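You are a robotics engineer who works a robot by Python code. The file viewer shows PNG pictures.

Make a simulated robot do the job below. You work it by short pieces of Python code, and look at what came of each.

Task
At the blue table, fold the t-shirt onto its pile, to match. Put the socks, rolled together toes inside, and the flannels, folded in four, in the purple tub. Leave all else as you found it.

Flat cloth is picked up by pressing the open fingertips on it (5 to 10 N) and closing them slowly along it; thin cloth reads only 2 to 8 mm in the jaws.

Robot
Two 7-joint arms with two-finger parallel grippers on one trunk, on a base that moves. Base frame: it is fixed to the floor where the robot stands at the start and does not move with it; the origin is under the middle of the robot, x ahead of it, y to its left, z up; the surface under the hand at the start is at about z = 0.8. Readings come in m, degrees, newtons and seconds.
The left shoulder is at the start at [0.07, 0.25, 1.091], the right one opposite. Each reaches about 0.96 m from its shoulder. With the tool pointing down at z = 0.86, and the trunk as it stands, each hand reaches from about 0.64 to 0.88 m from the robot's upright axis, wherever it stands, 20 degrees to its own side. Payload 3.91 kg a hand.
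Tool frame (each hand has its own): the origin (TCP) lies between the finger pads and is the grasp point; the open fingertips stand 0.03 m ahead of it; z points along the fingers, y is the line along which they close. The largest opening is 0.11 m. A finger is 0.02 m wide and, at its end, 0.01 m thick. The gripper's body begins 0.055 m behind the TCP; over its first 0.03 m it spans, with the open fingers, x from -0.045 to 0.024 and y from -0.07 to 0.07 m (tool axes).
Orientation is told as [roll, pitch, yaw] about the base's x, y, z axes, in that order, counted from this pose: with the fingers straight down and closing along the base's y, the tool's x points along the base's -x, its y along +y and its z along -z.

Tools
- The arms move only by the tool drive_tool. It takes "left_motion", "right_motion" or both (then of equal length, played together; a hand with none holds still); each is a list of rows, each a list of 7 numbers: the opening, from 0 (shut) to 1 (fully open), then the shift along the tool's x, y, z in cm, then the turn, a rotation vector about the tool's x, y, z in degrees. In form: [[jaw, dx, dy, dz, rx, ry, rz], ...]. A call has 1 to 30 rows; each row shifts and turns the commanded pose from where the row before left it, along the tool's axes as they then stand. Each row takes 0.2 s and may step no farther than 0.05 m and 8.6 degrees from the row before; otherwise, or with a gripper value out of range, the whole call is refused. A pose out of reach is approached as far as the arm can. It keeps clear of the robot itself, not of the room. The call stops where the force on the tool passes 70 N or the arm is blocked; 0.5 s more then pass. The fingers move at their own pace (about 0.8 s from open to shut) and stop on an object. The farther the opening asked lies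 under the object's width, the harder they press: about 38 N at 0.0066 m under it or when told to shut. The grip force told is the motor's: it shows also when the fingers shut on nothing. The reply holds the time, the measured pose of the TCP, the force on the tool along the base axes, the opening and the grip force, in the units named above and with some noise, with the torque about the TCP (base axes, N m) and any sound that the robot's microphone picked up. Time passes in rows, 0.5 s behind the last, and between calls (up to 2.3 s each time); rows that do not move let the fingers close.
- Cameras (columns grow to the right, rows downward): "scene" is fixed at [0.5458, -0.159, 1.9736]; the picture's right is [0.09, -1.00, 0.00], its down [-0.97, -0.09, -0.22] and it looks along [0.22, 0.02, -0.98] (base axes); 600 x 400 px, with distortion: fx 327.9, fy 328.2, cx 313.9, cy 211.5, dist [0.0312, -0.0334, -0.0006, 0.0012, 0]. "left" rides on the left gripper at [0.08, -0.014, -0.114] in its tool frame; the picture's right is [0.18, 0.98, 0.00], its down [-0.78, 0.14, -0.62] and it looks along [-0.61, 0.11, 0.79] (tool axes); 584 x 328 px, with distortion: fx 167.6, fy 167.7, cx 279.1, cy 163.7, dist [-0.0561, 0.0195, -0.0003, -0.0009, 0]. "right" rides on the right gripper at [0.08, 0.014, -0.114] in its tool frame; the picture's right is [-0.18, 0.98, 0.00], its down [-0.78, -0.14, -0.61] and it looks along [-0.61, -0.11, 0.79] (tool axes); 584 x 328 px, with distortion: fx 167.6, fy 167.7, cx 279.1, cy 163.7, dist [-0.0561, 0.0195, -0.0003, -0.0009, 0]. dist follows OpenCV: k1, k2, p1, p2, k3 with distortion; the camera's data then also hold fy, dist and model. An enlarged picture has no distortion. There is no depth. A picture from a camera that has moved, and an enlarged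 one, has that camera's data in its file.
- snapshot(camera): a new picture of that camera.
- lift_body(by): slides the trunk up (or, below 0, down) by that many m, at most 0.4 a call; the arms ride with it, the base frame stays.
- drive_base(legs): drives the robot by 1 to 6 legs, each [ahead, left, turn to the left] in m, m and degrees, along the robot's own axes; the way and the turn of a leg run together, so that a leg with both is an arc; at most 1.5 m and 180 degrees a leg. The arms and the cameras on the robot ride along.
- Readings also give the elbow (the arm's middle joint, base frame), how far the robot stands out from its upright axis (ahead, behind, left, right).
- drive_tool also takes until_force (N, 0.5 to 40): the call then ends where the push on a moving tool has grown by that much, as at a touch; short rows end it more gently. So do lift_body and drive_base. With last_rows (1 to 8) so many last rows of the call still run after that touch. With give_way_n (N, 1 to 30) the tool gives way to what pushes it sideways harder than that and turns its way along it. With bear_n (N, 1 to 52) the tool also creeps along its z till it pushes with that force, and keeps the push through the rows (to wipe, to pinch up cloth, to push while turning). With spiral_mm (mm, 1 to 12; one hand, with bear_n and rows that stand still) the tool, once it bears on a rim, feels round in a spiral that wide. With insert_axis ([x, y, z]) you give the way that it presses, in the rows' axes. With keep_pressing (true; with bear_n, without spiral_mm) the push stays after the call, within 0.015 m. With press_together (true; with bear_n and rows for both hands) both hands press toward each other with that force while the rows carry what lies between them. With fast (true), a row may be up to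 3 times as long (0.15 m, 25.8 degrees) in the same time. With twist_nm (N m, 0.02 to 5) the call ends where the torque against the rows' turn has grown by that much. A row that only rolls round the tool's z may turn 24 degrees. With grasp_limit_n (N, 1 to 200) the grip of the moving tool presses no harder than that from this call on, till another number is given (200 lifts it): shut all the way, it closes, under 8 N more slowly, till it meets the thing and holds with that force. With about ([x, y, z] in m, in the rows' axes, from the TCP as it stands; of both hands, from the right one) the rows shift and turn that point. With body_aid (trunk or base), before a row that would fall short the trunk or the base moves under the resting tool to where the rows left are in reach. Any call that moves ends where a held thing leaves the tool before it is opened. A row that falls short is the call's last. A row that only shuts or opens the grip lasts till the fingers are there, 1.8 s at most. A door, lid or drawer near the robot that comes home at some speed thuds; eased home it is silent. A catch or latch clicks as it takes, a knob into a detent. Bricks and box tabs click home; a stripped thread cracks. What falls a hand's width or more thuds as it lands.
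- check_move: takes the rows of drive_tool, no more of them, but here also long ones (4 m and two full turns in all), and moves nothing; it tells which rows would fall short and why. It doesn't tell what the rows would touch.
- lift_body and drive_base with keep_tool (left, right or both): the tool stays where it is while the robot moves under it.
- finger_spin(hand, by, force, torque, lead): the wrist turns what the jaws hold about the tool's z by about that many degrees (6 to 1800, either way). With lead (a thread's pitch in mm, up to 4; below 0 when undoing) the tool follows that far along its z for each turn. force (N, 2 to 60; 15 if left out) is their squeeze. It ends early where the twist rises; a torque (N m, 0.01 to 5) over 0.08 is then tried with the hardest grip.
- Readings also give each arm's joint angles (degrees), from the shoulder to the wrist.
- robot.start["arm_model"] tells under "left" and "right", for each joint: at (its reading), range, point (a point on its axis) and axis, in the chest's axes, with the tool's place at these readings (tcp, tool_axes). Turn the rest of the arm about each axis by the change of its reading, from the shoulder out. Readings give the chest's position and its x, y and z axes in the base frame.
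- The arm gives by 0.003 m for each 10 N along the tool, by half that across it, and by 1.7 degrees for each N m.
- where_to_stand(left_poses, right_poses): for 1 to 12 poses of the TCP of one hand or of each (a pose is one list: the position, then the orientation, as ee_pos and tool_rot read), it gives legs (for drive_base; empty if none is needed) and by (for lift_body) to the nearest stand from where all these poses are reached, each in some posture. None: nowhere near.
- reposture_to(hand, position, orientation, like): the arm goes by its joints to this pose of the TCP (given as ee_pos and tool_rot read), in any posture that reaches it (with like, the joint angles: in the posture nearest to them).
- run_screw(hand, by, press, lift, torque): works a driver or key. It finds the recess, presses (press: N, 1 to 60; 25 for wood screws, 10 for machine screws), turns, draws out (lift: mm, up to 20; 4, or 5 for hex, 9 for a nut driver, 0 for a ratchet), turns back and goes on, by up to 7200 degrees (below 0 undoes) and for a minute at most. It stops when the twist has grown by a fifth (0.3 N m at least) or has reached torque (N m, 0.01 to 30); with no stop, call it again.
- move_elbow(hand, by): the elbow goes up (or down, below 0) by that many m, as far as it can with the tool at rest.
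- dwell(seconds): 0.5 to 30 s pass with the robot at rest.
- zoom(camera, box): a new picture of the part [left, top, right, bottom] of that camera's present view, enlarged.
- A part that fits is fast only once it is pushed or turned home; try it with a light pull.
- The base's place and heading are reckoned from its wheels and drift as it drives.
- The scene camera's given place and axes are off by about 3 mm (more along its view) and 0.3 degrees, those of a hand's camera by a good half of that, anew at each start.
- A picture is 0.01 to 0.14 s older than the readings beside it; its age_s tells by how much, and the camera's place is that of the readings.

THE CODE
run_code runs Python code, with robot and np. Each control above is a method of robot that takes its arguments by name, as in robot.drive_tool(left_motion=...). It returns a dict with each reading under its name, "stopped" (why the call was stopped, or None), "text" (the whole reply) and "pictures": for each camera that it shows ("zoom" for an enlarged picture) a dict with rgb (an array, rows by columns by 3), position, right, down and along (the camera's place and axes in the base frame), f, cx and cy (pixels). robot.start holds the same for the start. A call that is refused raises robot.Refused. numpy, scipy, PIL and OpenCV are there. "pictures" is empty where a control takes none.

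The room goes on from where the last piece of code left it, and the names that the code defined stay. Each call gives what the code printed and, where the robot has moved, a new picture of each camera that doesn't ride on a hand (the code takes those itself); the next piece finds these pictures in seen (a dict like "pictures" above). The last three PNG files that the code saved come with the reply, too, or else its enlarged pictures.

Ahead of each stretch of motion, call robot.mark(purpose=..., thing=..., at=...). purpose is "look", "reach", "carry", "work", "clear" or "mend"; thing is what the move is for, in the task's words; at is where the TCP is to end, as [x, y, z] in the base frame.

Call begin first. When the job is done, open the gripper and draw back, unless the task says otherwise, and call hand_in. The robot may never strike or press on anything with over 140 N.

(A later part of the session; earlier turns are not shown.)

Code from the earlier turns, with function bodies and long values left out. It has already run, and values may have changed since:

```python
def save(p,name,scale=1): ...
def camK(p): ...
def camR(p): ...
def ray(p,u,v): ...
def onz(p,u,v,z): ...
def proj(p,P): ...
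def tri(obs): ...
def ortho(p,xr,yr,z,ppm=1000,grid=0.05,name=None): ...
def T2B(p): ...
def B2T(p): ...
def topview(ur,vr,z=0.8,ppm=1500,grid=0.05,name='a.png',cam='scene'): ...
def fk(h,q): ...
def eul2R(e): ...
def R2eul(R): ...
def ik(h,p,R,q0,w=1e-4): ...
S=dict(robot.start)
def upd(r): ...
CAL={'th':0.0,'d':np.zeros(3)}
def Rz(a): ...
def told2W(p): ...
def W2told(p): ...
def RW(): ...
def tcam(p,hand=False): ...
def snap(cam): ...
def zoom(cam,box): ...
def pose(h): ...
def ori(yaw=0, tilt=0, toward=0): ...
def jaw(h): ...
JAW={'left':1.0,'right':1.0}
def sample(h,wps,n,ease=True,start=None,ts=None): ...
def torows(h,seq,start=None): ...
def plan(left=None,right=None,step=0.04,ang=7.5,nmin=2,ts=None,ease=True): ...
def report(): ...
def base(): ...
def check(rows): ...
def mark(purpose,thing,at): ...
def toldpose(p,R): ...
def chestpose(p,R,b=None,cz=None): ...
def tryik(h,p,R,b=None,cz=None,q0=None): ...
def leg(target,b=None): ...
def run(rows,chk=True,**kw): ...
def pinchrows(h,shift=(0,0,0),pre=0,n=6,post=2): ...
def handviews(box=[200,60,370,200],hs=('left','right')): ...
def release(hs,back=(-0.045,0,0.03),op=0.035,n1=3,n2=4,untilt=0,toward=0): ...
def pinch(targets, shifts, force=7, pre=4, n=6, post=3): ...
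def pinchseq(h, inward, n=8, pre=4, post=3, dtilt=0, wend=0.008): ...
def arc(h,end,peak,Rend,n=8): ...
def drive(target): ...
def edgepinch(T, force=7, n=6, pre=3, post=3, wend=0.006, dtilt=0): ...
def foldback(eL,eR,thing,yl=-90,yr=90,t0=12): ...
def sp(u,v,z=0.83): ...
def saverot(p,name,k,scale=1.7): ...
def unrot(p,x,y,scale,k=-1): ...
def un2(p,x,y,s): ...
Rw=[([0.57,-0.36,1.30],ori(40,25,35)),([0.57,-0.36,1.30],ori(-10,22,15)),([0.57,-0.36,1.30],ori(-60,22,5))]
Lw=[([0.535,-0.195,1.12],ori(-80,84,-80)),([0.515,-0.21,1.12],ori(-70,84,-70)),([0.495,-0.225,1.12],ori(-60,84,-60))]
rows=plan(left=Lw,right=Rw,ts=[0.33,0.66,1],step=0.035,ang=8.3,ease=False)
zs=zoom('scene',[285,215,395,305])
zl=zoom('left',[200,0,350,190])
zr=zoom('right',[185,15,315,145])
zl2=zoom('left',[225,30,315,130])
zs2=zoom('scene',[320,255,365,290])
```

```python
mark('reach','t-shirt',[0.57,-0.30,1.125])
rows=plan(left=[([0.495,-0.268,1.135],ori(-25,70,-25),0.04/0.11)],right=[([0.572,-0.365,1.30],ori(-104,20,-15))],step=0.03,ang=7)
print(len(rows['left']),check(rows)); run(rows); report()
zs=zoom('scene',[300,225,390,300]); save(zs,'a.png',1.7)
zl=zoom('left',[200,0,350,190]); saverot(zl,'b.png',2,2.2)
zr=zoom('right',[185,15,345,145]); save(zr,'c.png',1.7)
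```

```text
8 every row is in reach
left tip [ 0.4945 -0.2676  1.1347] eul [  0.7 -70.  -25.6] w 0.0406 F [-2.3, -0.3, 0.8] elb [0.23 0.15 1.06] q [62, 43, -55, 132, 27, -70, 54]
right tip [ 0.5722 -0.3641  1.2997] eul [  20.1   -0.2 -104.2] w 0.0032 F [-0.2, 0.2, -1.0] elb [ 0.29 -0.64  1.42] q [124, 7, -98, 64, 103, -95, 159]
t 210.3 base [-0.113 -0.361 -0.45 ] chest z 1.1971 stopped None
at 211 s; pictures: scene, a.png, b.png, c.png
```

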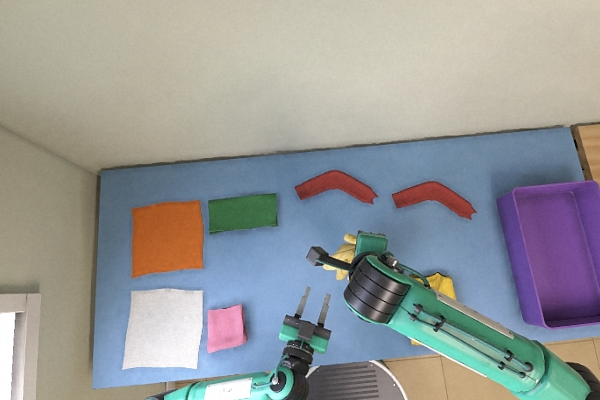

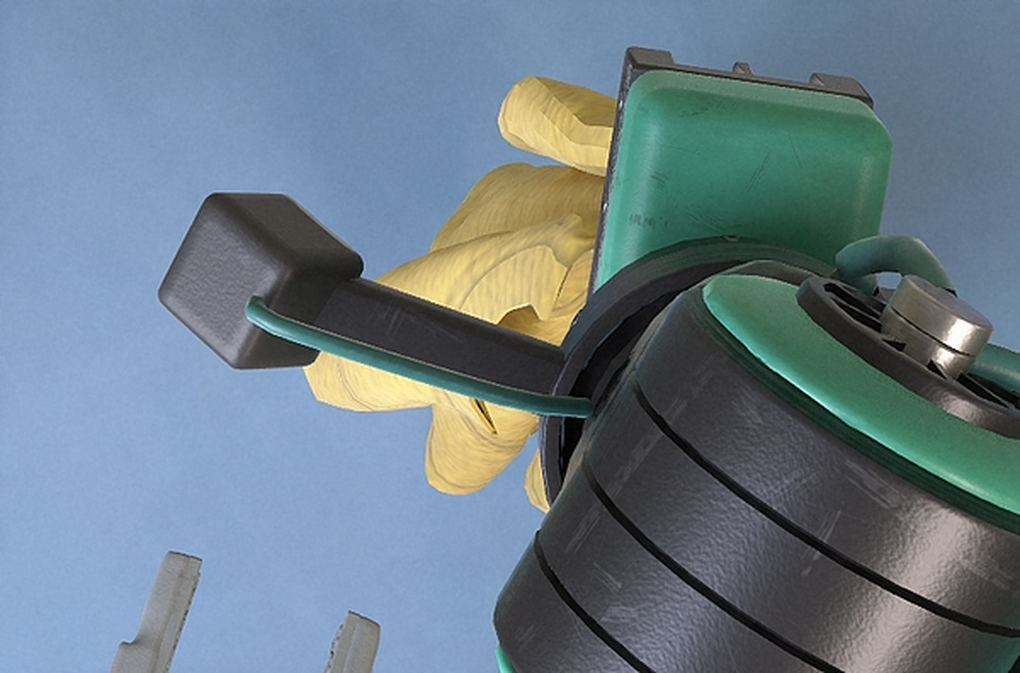

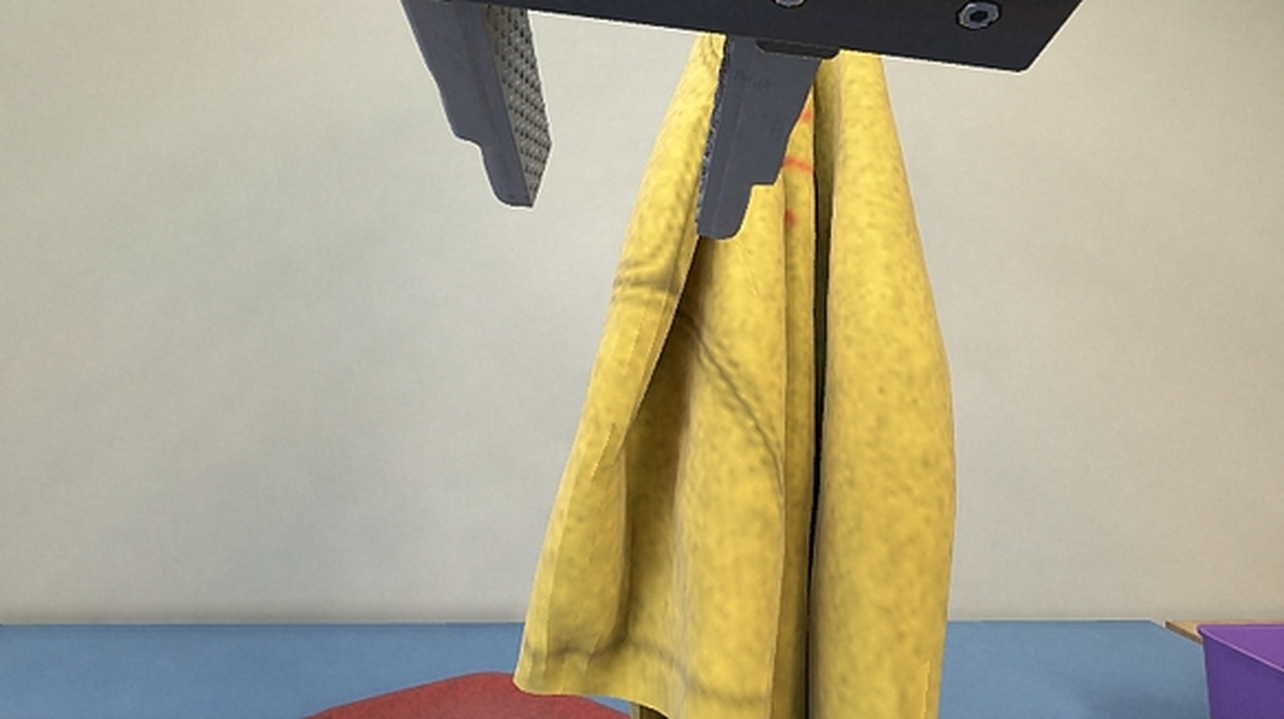

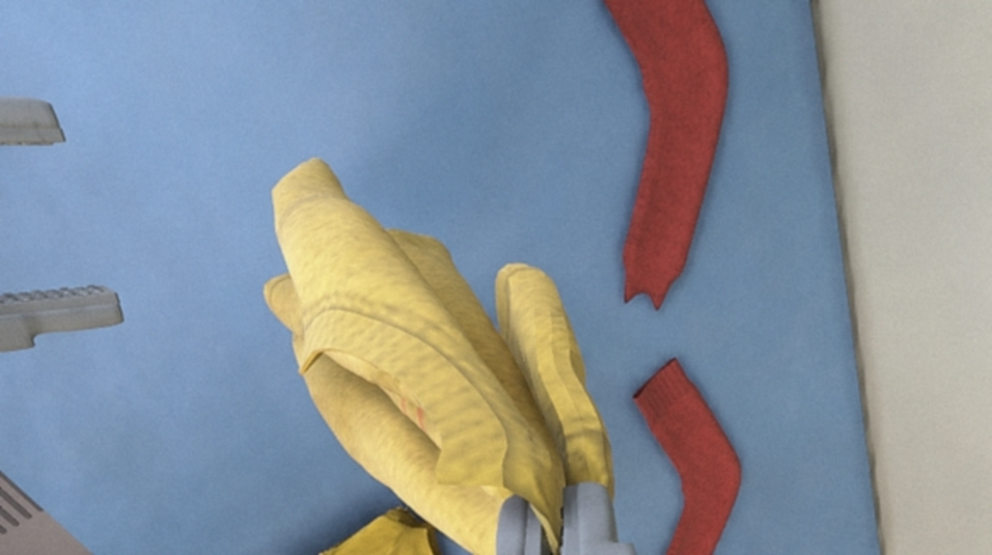

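```python
X,e=tri([un2(zl,680,290,2.2),(zs,365/1.7,410/1.7)]); print(X.round(4),e)
X2,e=tri([un2(zl,680,290,2.2),(zr,276/1.7,228/1.7)]); print(X2.round(4),e)
X3,e=tri([un2(zl,612,290,2.2),(zr,345/1.7,200/1.7)]); print(X3.round(4),e)
```

```text
[ 0.5365 -0.3032  1.1118] [0.004665718771286282, 0.004665718771286231]
[ 0.5478 -0.3056  1.1115] [0.007577160820148441, 0.007577160820148409]
[ 0.5804 -0.3017  1.1081] [0.0009681915248694638, 0.000968191524869537]
at 211 s; pictures: none, as the robot has not moved
```

```python
for px in((680,290),(688,260),(612,290)):
    o,d=ray(*un2(zl,*px,2.2)); print([(o+d*(u-o[0])/d[0]).round(4).tolist() for u in(0.535,0.545,0.56)])
run(plan(left=[([0.535,-0.292,1.126],ori(-25,72,-25)),([0.563,-0.303,1.116],ori(-25,74,-25))],step=0.02)); report()
zs=zoom('scene',[300,225,390,300]); save(zs,'a.png',1.7)
zl=zoom('left',[200,0,350,190]); saverot(zl,'b.png',2,2.2)
zr=zoom('right',[185,15,345,145]); save(zr,'c.png',1.7)
```

```text
[[0.535, -0.3077, 1.1119], [0.545, -0.3126, 1.1121], [0.56, -0.32, 1.1123]]
[[0.535, -0.3092, 1.122], [0.545, -0.3142, 1.1226], [0.56, -0.3217, 1.1236]]
[[0.535, -0.2839, 1.1082], [0.545, -0.2876, 1.1082], [0.56, -0.2931, 1.1081]]
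left tip [ 0.563  -0.3034  1.1158] eul [  0.5 -73.9 -25.5] w 0.0406 F [-1.8, -0.6, 0.8] elb [0.25 0.11 1.04] q [61, 36, -58, 120, 19, -62, 52]
right tip [ 0.5723 -0.3644  1.2996] eul [  20.1   -0.2 -104. ] w 0.0032 F [-0.1, 0.5, -1.0] elb [ 0.29 -0.64  1.42] q [124, 7, -98, 64, 103, -95, 159]
t 213.0 base [-0.113 -0.361 -0.45 ] chest z 1.1964 stopped None
at 213 s; pictures: scene, a.png, b.png, c.png
```

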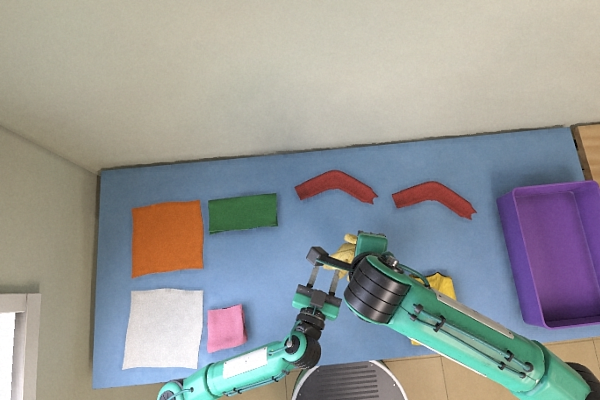

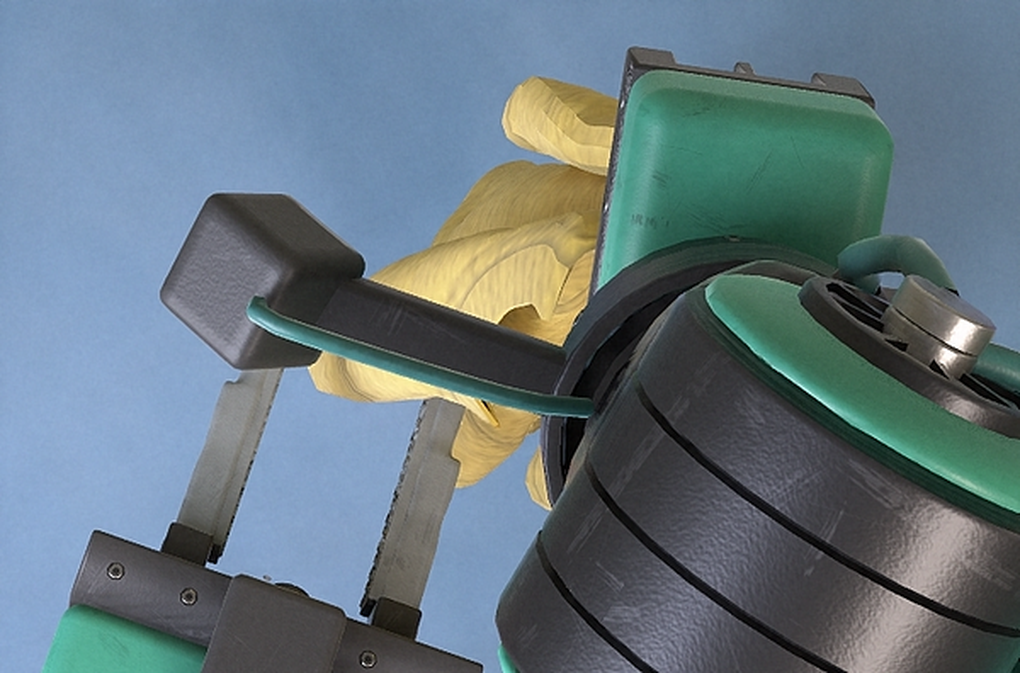

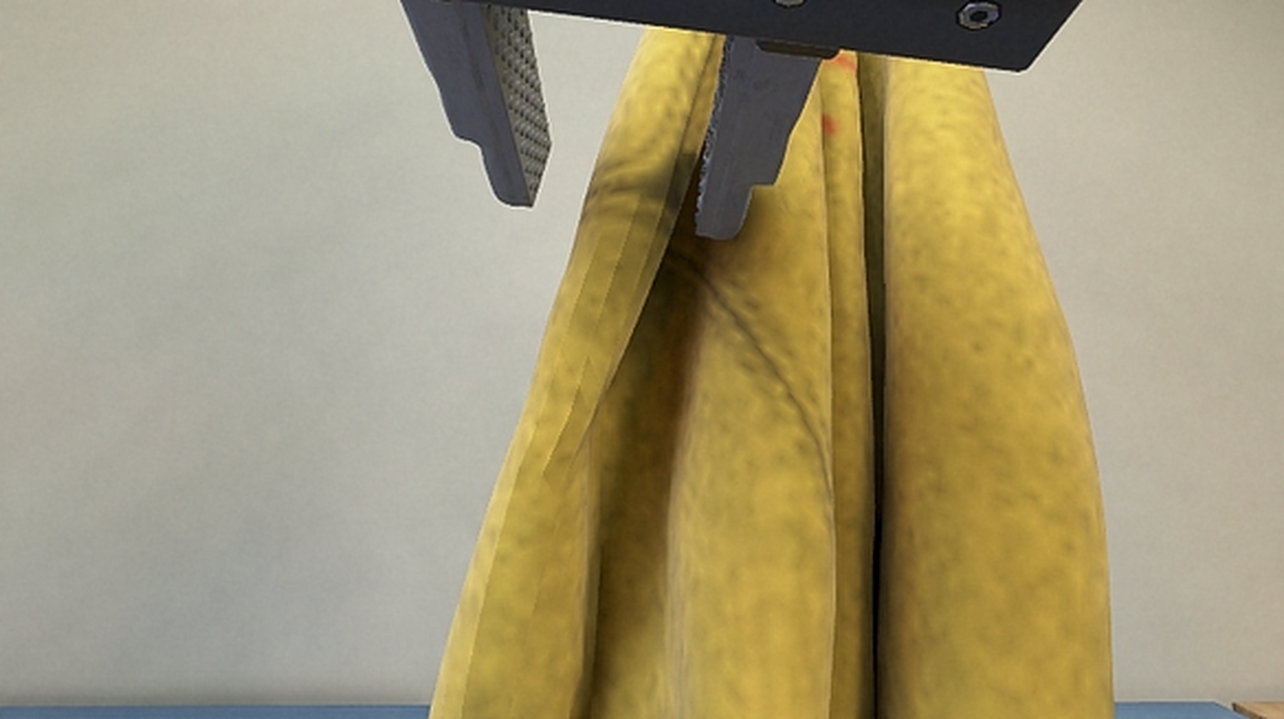

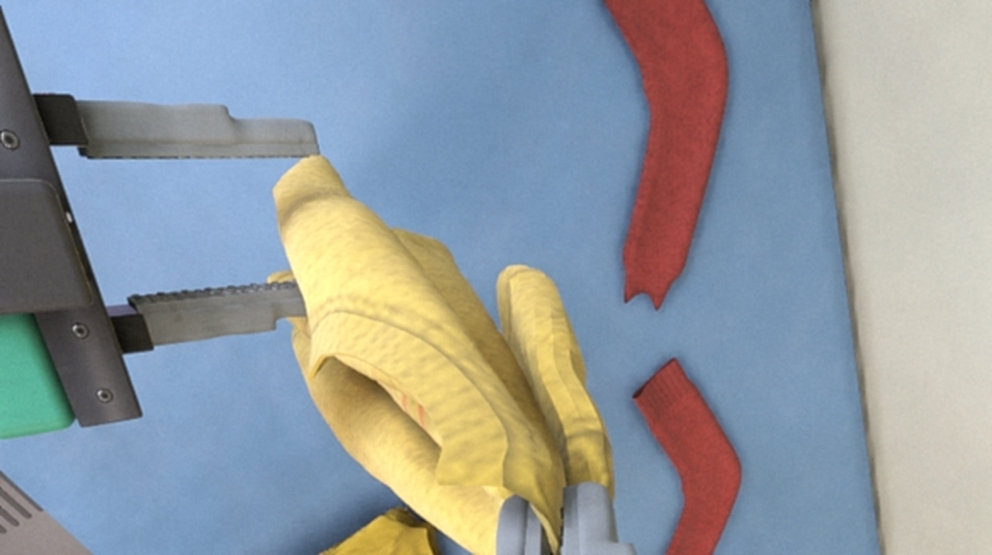

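```python
j=JAW['left']
run({'left':[[j*0.8,0,0,0.45,0,0,0],[j*0.55,0,0,0.35,0,0,0],[j*0.3,0,0,0,0,0,0],[0,0,0,0,0,0,0],[0,0,0,0,0,0,0],[0,0,0,0,0,0,0]]},chk=False); report(); print(S['left_finger_force'])
zl=zoom('left',[200,0,350,190]); saverot(zl,'b.png',2,1.8)
zr=zoom('right',[185,15,345,145]); save(zr,'c.png',1.7)
```

```text
left tip [ 0.5706 -0.3072  1.1136] eul [ -0.2 -73.8 -24.8] w 0.0029 F [-2.4, -0.7, 0.9] elb [0.26 0.11 1.04] q [61, 35, -58, 118, 19, -61, 52]
right tip [ 0.5723 -0.3645  1.2996] eul [  20.1   -0.2 -104. ] w 0.0032 F [-0.2, 0.4, -0.9] elb [ 0.29 -0.64  1.42] q [124, 7, -98, 64, 103, -95, 159]
t 219.9 base [-0.113 -0.361 -0.45 ] chest z 1.1964 stopped None
4.7
at 220 s; pictures: scene, b.png, c.png
```

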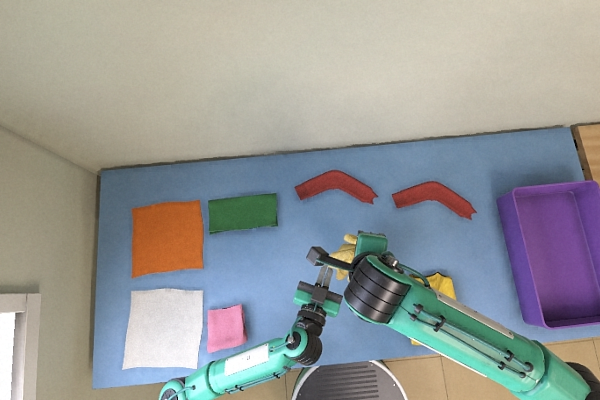

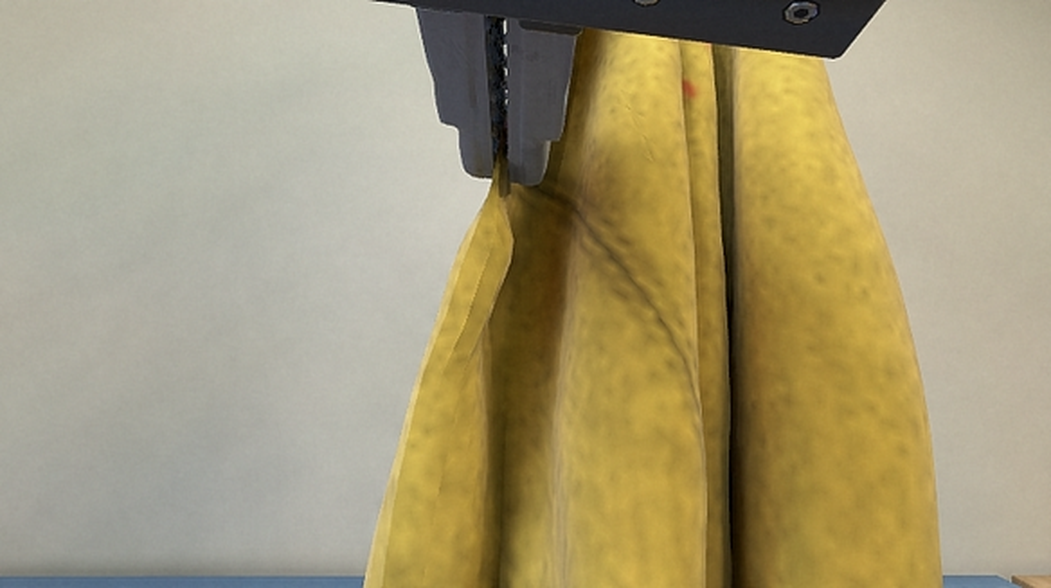

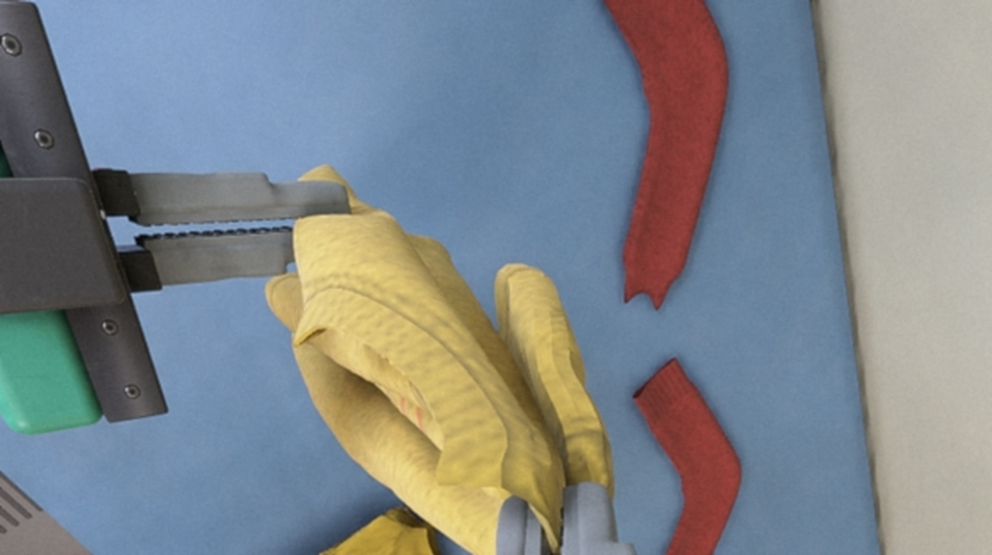

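```python
mark('work','t-shirt',[0.60,-0.172,1.29])
Lw=[([0.575,-0.245,1.165],ori(-55,58,-50)),([0.585,-0.195,1.225],ori(-80,40,-45)),([0.60,-0.172,1.29],ori(-90,25,-10))]
Rw=[([0.578,-0.364,1.297],ori(-99,21,-10)),([0.588,-0.363,1.293],ori(-94,23,-3)),([0.60,-0.362,1.29],ori(-90,25,5))]
rows=plan(left=Lw,right=Rw,ts=[0.36,0.7,1],step=0.03,ang=7)
print(len(rows['left']),check(rows)); run(rows); report()
save(zoom('scene',[230,200,430,330]),'a.png',1.6)
save(snap('left'),'b.png',1.7); save(snap('right'),'c.png',1.7)
```

```text
18 every row is in reach
left tip [ 0.5987 -0.1724  1.2905] eul [ 24.7  -4.4 -90.8] w 0.0029 F [-1.1, -1.0, -0.6] elb [0.29 0.09 1.31] q [108, 32, -73, 79, 85, -99, -43]
right tip [ 0.5994 -0.3631  1.2898] eul [ 24.7   2.1 -89.6] w 0.0032 F [-0.9, 1.3, -0.4] elb [ 0.29 -0.67  1.4 ] q [122, 11, -96, 67, 99, -87, 146]
t 224.6 base [-0.113 -0.361 -0.45 ] chest z 1.1966 stopped None
at 226 s; pictures: scene, a.png, b.png, c.png
```

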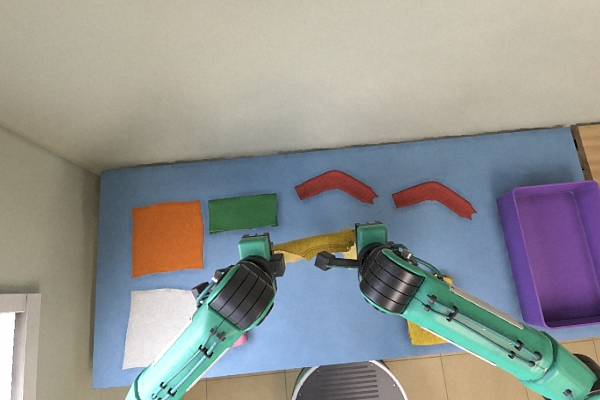

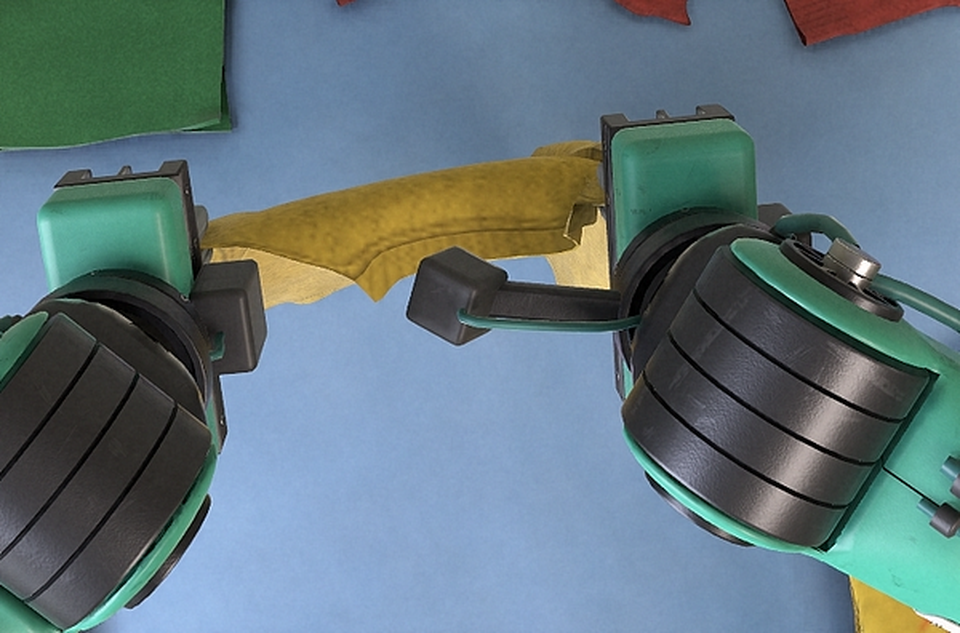

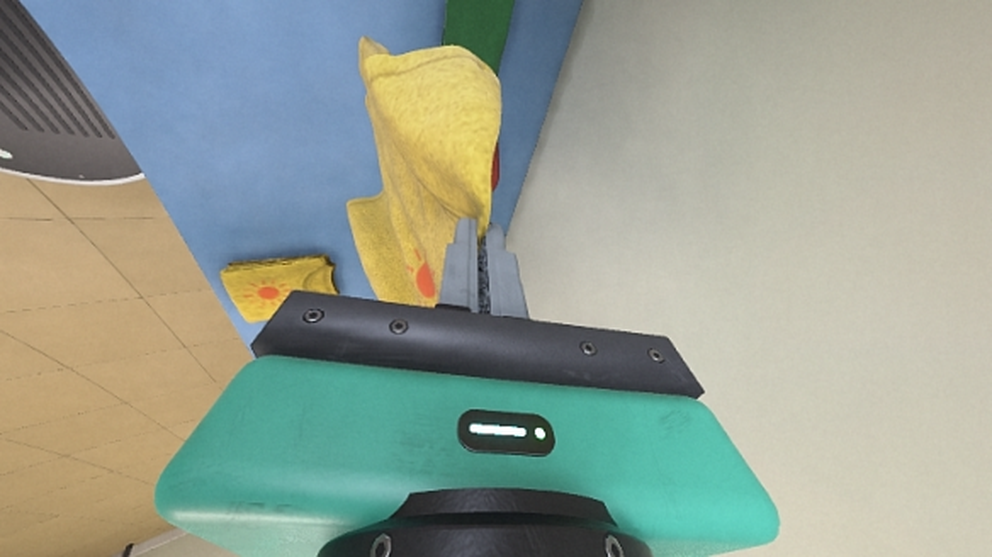

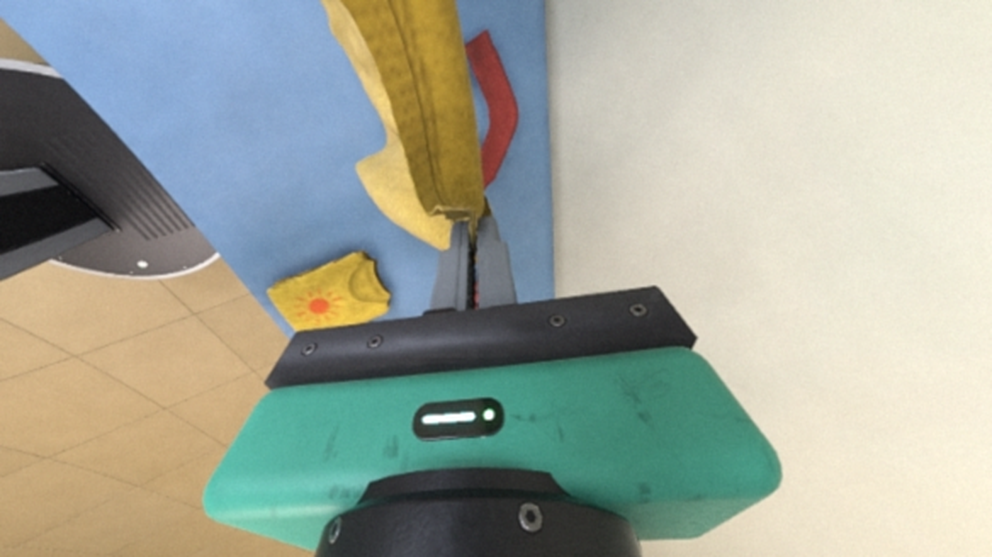

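```python
def laypath(v,yaw0,yaw1,pts,tw=0):
    n=len(pts); return [([u,v,z],ori(yaw0+(yaw1-yaw0)*(i+1)/n,t,tw)) for i,(u,z,t) in enumerate(pts)]
pts=[(0.70,1.30,33),(0.745,1.265,36),(0.66,1.185,32),(0.52,1.05,28),(0.39,0.92,30),(0.305,0.83,33)]
mark('work','t-shirt',[0.305,-0.38,0.83])
rows=plan(left=laypath(-0.19,-90,-90,pts),right=laypath(-0.38,-88,-68,pts),step=0.035)
print(len(rows['left']),check(rows))
```

```text
31 every row is in reach
at 226 s; pictures: scene
```

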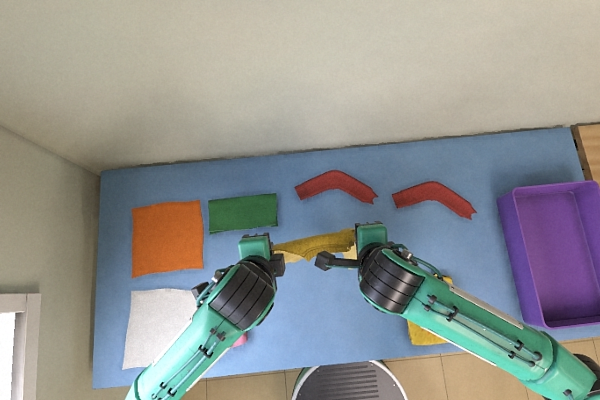

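```python
run(plan(left=laypath(-0.19,-90,-90,pts[:2]),right=laypath(-0.38,-88,-86,pts[:2]),step=0.022))
save(zoom('scene',[230,170,430,300]),'a.png',1.4)
rows=plan(left=laypath(-0.19,-90,-90,pts[2:]),right=laypath(-0.38,-86,-68,pts[2:]),step=0.03)
print(len(rows['left'])); run(rows); report()
q,raw=topview((0.24,0.86),(-0.68,0.02),z=0.805,ppm=1400,grid=0.05,name='b.png')
```

```text
27
left tip [ 0.3044 -0.1888  0.8316] eul [ 32.6   0.1 -90. ] w 0.0029 F [-0.7, -0.7, 0.2] elb [0.21 0.18 1.07] q [64, 48, -104, 141, 21, -88, 9]
right tip [ 0.3044 -0.3804  0.8306] eul [ 30.9 -11.8 -71.3] w 0.0032 F [-0.6, 0.9, -0.3] elb [ 0.29 -0.74  1.01] q [61, 21, -99, 129, 25, -102, 173]
t 235.7 base [-0.113 -0.361 -0.45 ] chest z 1.197 stopped None
at 236 s; pictures: scene, a.png, b.png
```

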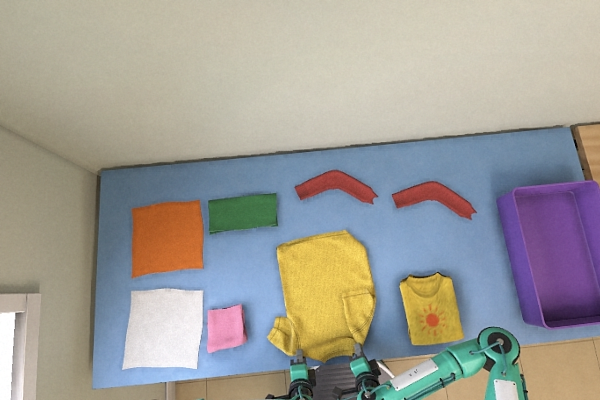

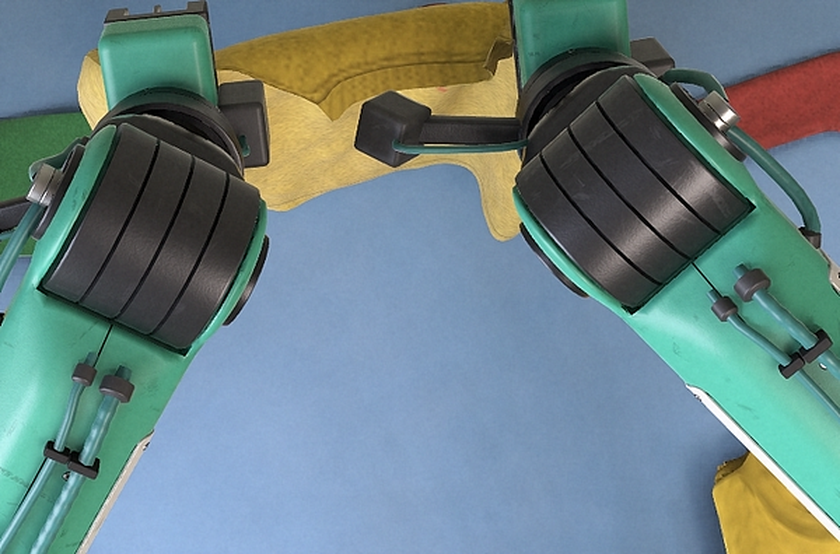

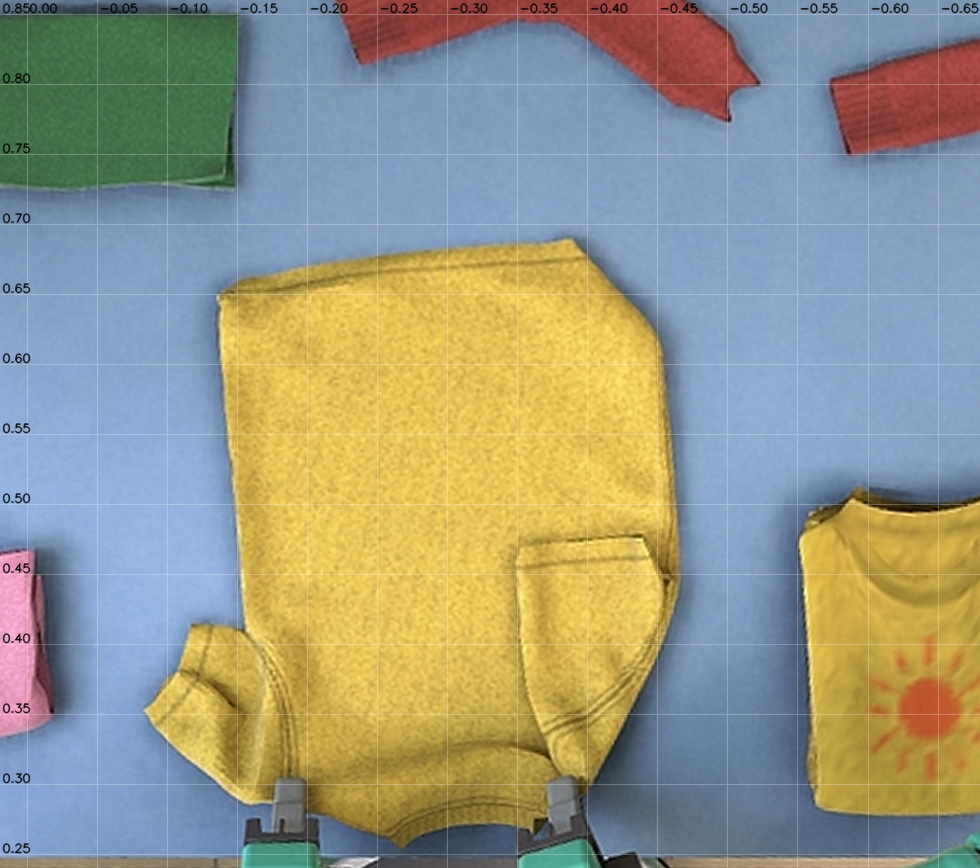

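```python
j=0.026/0.11
mark('clear','t-shirt',[0.275,-0.38,0.87])
Lw=[([0.303,-0.189,0.832],ori(-90,33,0),j),([0.278,-0.189,0.845],ori(-90,24,0)),([0.272,-0.19,0.885],ori(-90,14,0))]
Rw=[([0.303,-0.380,0.832],ori(-68,32,0),j),([0.278,-0.380,0.845],ori(-64,23,0)),([0.272,-0.385,0.885],ori(-55,13,0))]
rows=plan(left=Lw,right=Rw,ts=[0.3,0.65,1],nmin=9,ease=False)
print(check(rows)); run(rows); report()
q,raw=topview((0.24,0.74),(-0.6,-0.02),z=0.805,ppm=1700,grid=0.02,name='b.png')
```

```text
every row is in reach
left tip [ 0.2724 -0.1894  0.8832] eul [ 14.4   0.2 -90. ] w 0.0258 F [-0.4, 0.0, 0.3] elb [0.22 0.18 1.11] q [72, 49, -94, 142, 55, -90, 4]
right tip [ 0.2716 -0.3849  0.8853] eul [ 10.7  -7.2 -55.4] w 0.0261 F [-0.2, 0.7, -0.6] elb [ 0.29 -0.74  1.02] q [61, 22, -82, 131, 54, -107, 155]
t 238.6 base [-0.113 -0.361 -0.45 ] chest z 1.1965 stopped None
at 239 s; pictures: scene, b.png
```

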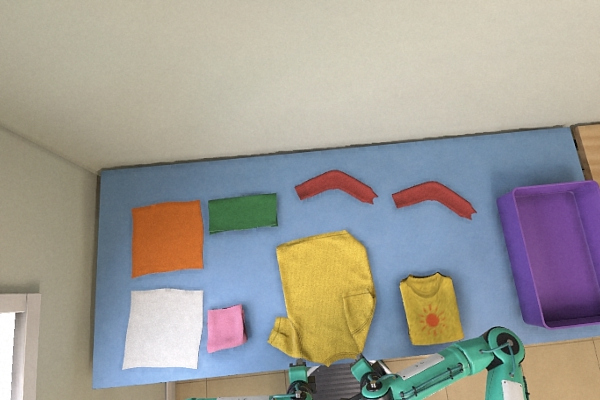

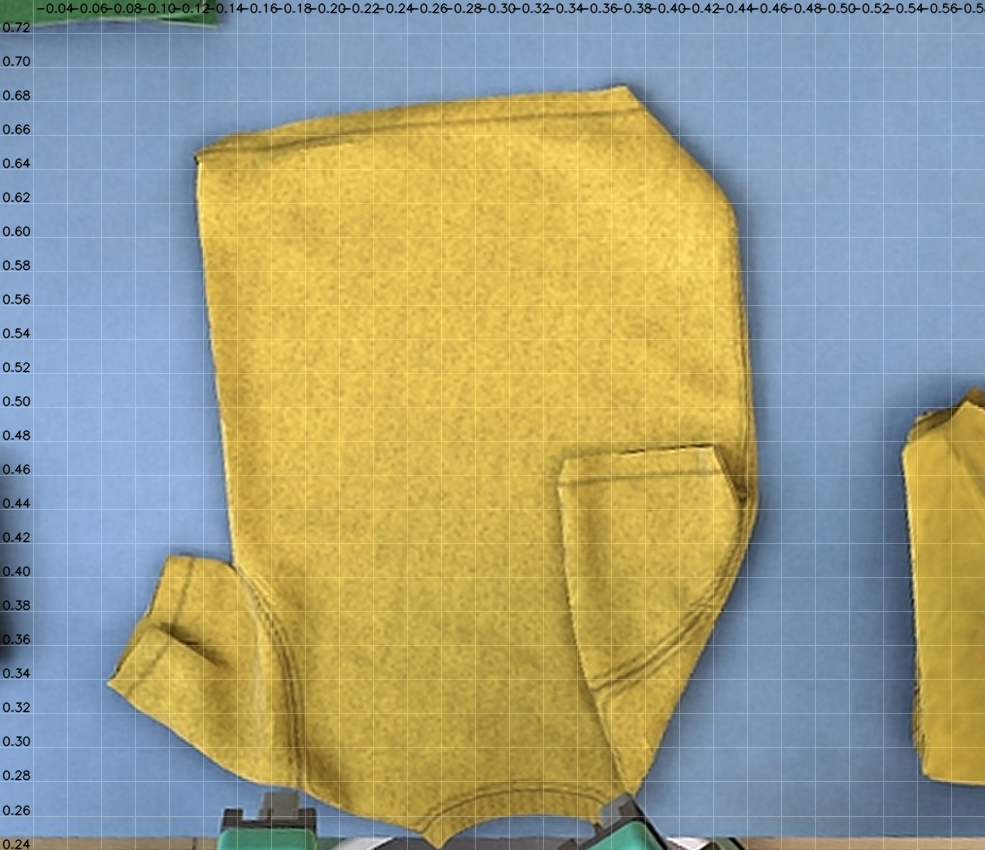

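```python
SO=np.array([0.2475,-0.330]); SA=np.radians(5.5)
def sh(x,y,z=0.8): return np.array([SO[0]+y*np.cos(SA)+x*np.sin(SA),SO[1]+y*np.sin(SA)-x*np.cos(SA),z])
mark('reach','t-shirt',[0.452,-0.376,0.81])
Lw=[([0.37,-0.27,0.895],ori(-86,5,0)),([0.452,-0.376,0.845],ori(-84),0.03/0.11)]
Rw=[([0.45,-0.53,0.93],ori(-25,5,0)),([0.64,-0.52,0.90],ori(5),0.03/0.11)]
rows=plan(left=Lw,right=Rw,ts=[0.5,1]); print(len(rows['left']),check(rows)); run(rows); report()
pl=snap('left'); pr=snap('right')
ortho(pl,(0.38,0.54),(-0.48,-0.28),0.808,3500,0.02,'a.png'); ortho(pr,(0.44,0.72),(-0.62,-0.34),0.804,2500,0.02,'b.png');
```

```text
14 every row is in reach
left tip [ 0.4523 -0.3762  0.8454] eul [ -0.3  -0.  -83.8] w 0.029 F [-0.4, 0.0, -0.2] elb [ 0.33 -0.02  1.09] q [74, 15, -88, 90, 74, -88, -9]
right tip [ 0.64   -0.5209  0.9006] eul [-0.3 -0.1  4.8] w 0.029 F [-0.4, 0.2, -0.2] elb [ 0.33 -0.73  1.12] q [78, 20, -77, 60, 75, -91, 33]
t 242.5 base [-0.113 -0.361 -0.45 ] chest z 1.1965 stopped None
at 243 s; pictures: scene, a.png, b.png
```

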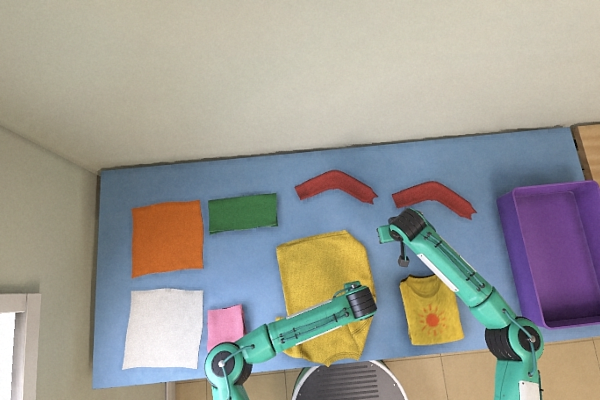

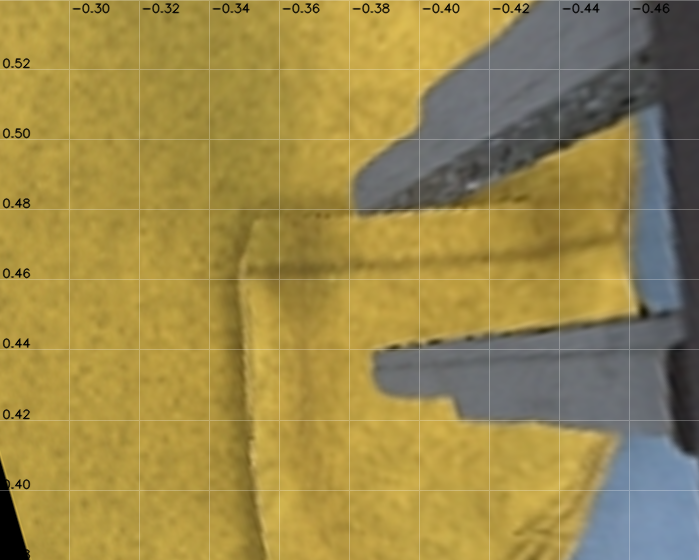

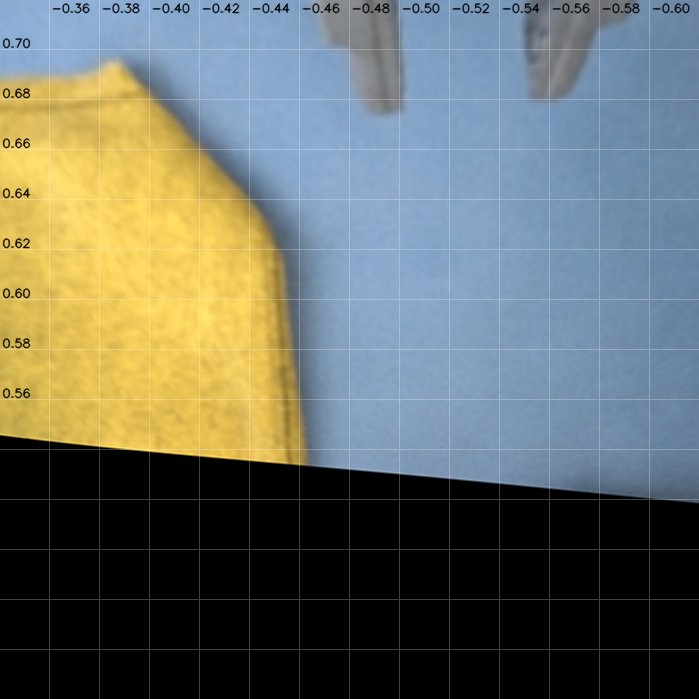

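```python
CAL['d']=CAL['d']+np.array([-0.006,0,0])
mark('work','t-shirt',[0.44,-0.365,0.81])
edgepinch({'left':([0.452,-0.366,0.812],186)},force=5,wend=0.004)
report(); print(S['left_finger_force']); save(zoom('left',[180,40,380,190]),'a.png',1.5)
run(plan(left=[([0.425,-0.378,0.86],ori(-78)),([0.395,-0.41,0.905],ori(-60))],step=0.025)); report()
save(zoom('left',[130,10,430,210]),'b.png',1.5)
q,raw=topview((0.24,0.74),(-0.6,-0.02),z=0.805,ppm=1400,grid=0.05,name='c.png')
```

```text
left tip [ 0.4389 -0.3678  0.8032] eul [  0.   -0.1 -83.9] w 0.0012 F [1.2, 0.3, 5.5] elb [ 0.32 -0.02  1.07] q [71, 16, -90, 90, 71, -84, -9]
right tip [ 0.6338 -0.5207  0.9007] eul [-0.3 -0.1  5. ] w 0.029 F [-0.2, 0.4, 0.0] elb [ 0.32 -0.73  1.12] q [78, 20, -77, 60, 75, -91, 33]
t 246.5 base [-0.119 -0.361 -0.45 ] chest z 1.1976 stopped None
38.0
left tip [ 0.3951 -0.4096  0.9028] eul [  0.    0.  -60.3] w 0.0012 F [-0.1, 0.1, -0.3] elb [ 0.33 -0.04  1.1 ] q [76, 13, -84, 98, 76, -94, 24]
right tip [ 0.6341 -0.521   0.9005] eul [-0.3 -0.1  5. ] w 0.029 F [-0.4, 0.4, -0.2] elb [ 0.32 -0.73  1.12] q [78, 20, -77, 60, 75, -91, 33]
t 248.5 base [-0.119 -0.361 -0.45 ] chest z 1.1979 stopped None
at 249 s; pictures: scene, a.png, b.png, c.png
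```

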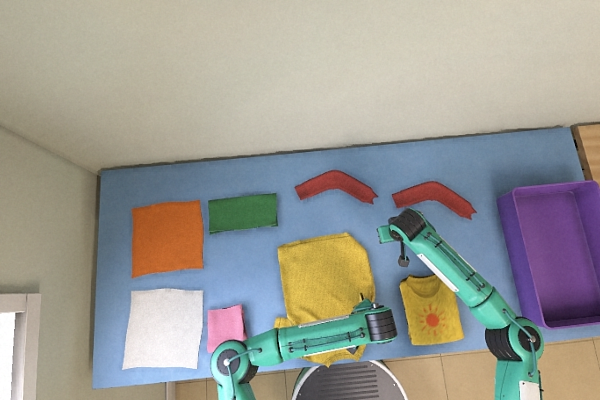

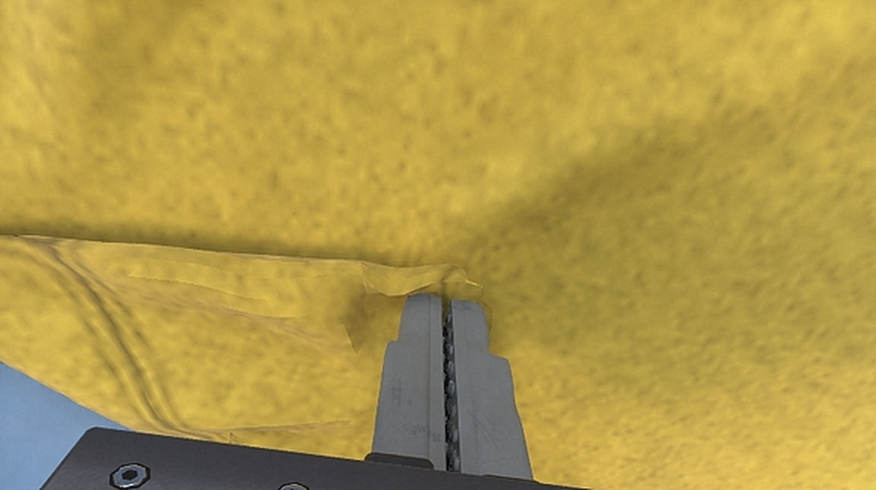

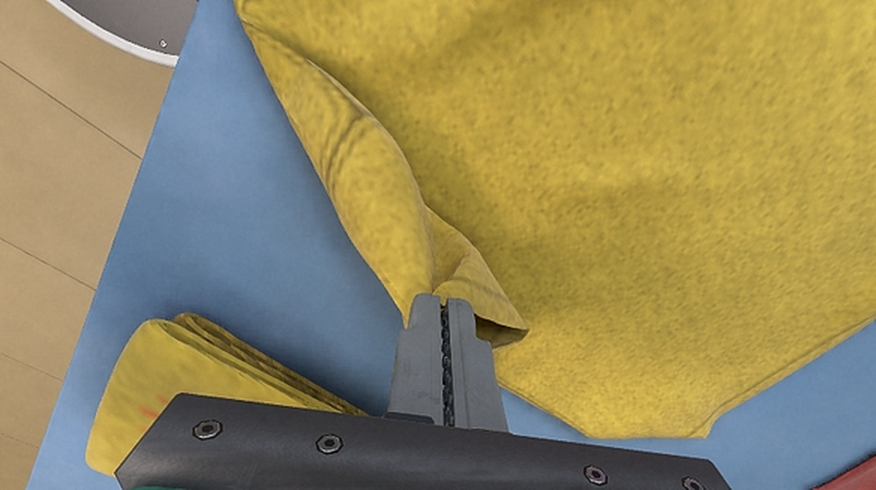

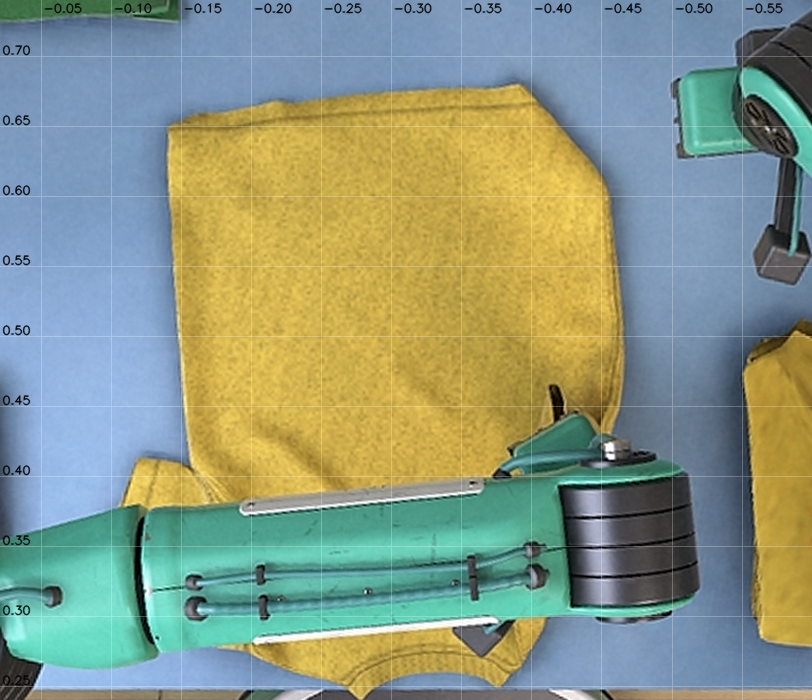

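```python
mark('reach','t-shirt',[0.595,-0.445,0.805])
rows=plan(left=[([0.37,-0.43,0.912],ori(-45)),([0.355,-0.435,0.915],ori(-35))],right=[([0.605,-0.455,0.86],ori(3,3,93)),([0.593,-0.445,0.825],)],ts=[0.6,1],step=0.03)
run(rows); report()
pr=snap('right'); ortho(pr,(0.46,0.64),(-0.54,-0.34),0.802,3500,0.02,'a.png');
save(zoom('left',[130,10,430,210]),'b.png',1.5)
```

```text
left tip [ 0.3549 -0.4355  0.9144] eul [ -0.1   0.3 -35. ] w 0.0012 F [0.0, -0.1, -0.2] elb [ 0.33 -0.07  1.09] q [74, 9, -82, 102, 75, -98, 56]
right tip [ 0.5933 -0.4443  0.8253] eul [3.2 0.  3.2] w 0.029 F [-0.1, 0.4, 0.0] elb [ 0.32 -0.71  1.07] q [71, 17, -78, 64, 73, -85, 42]
t 250.2 base [-0.119 -0.361 -0.45 ] chest z 1.1977 stopped None
at 250 s; pictures: scene, a.png, b.png
```

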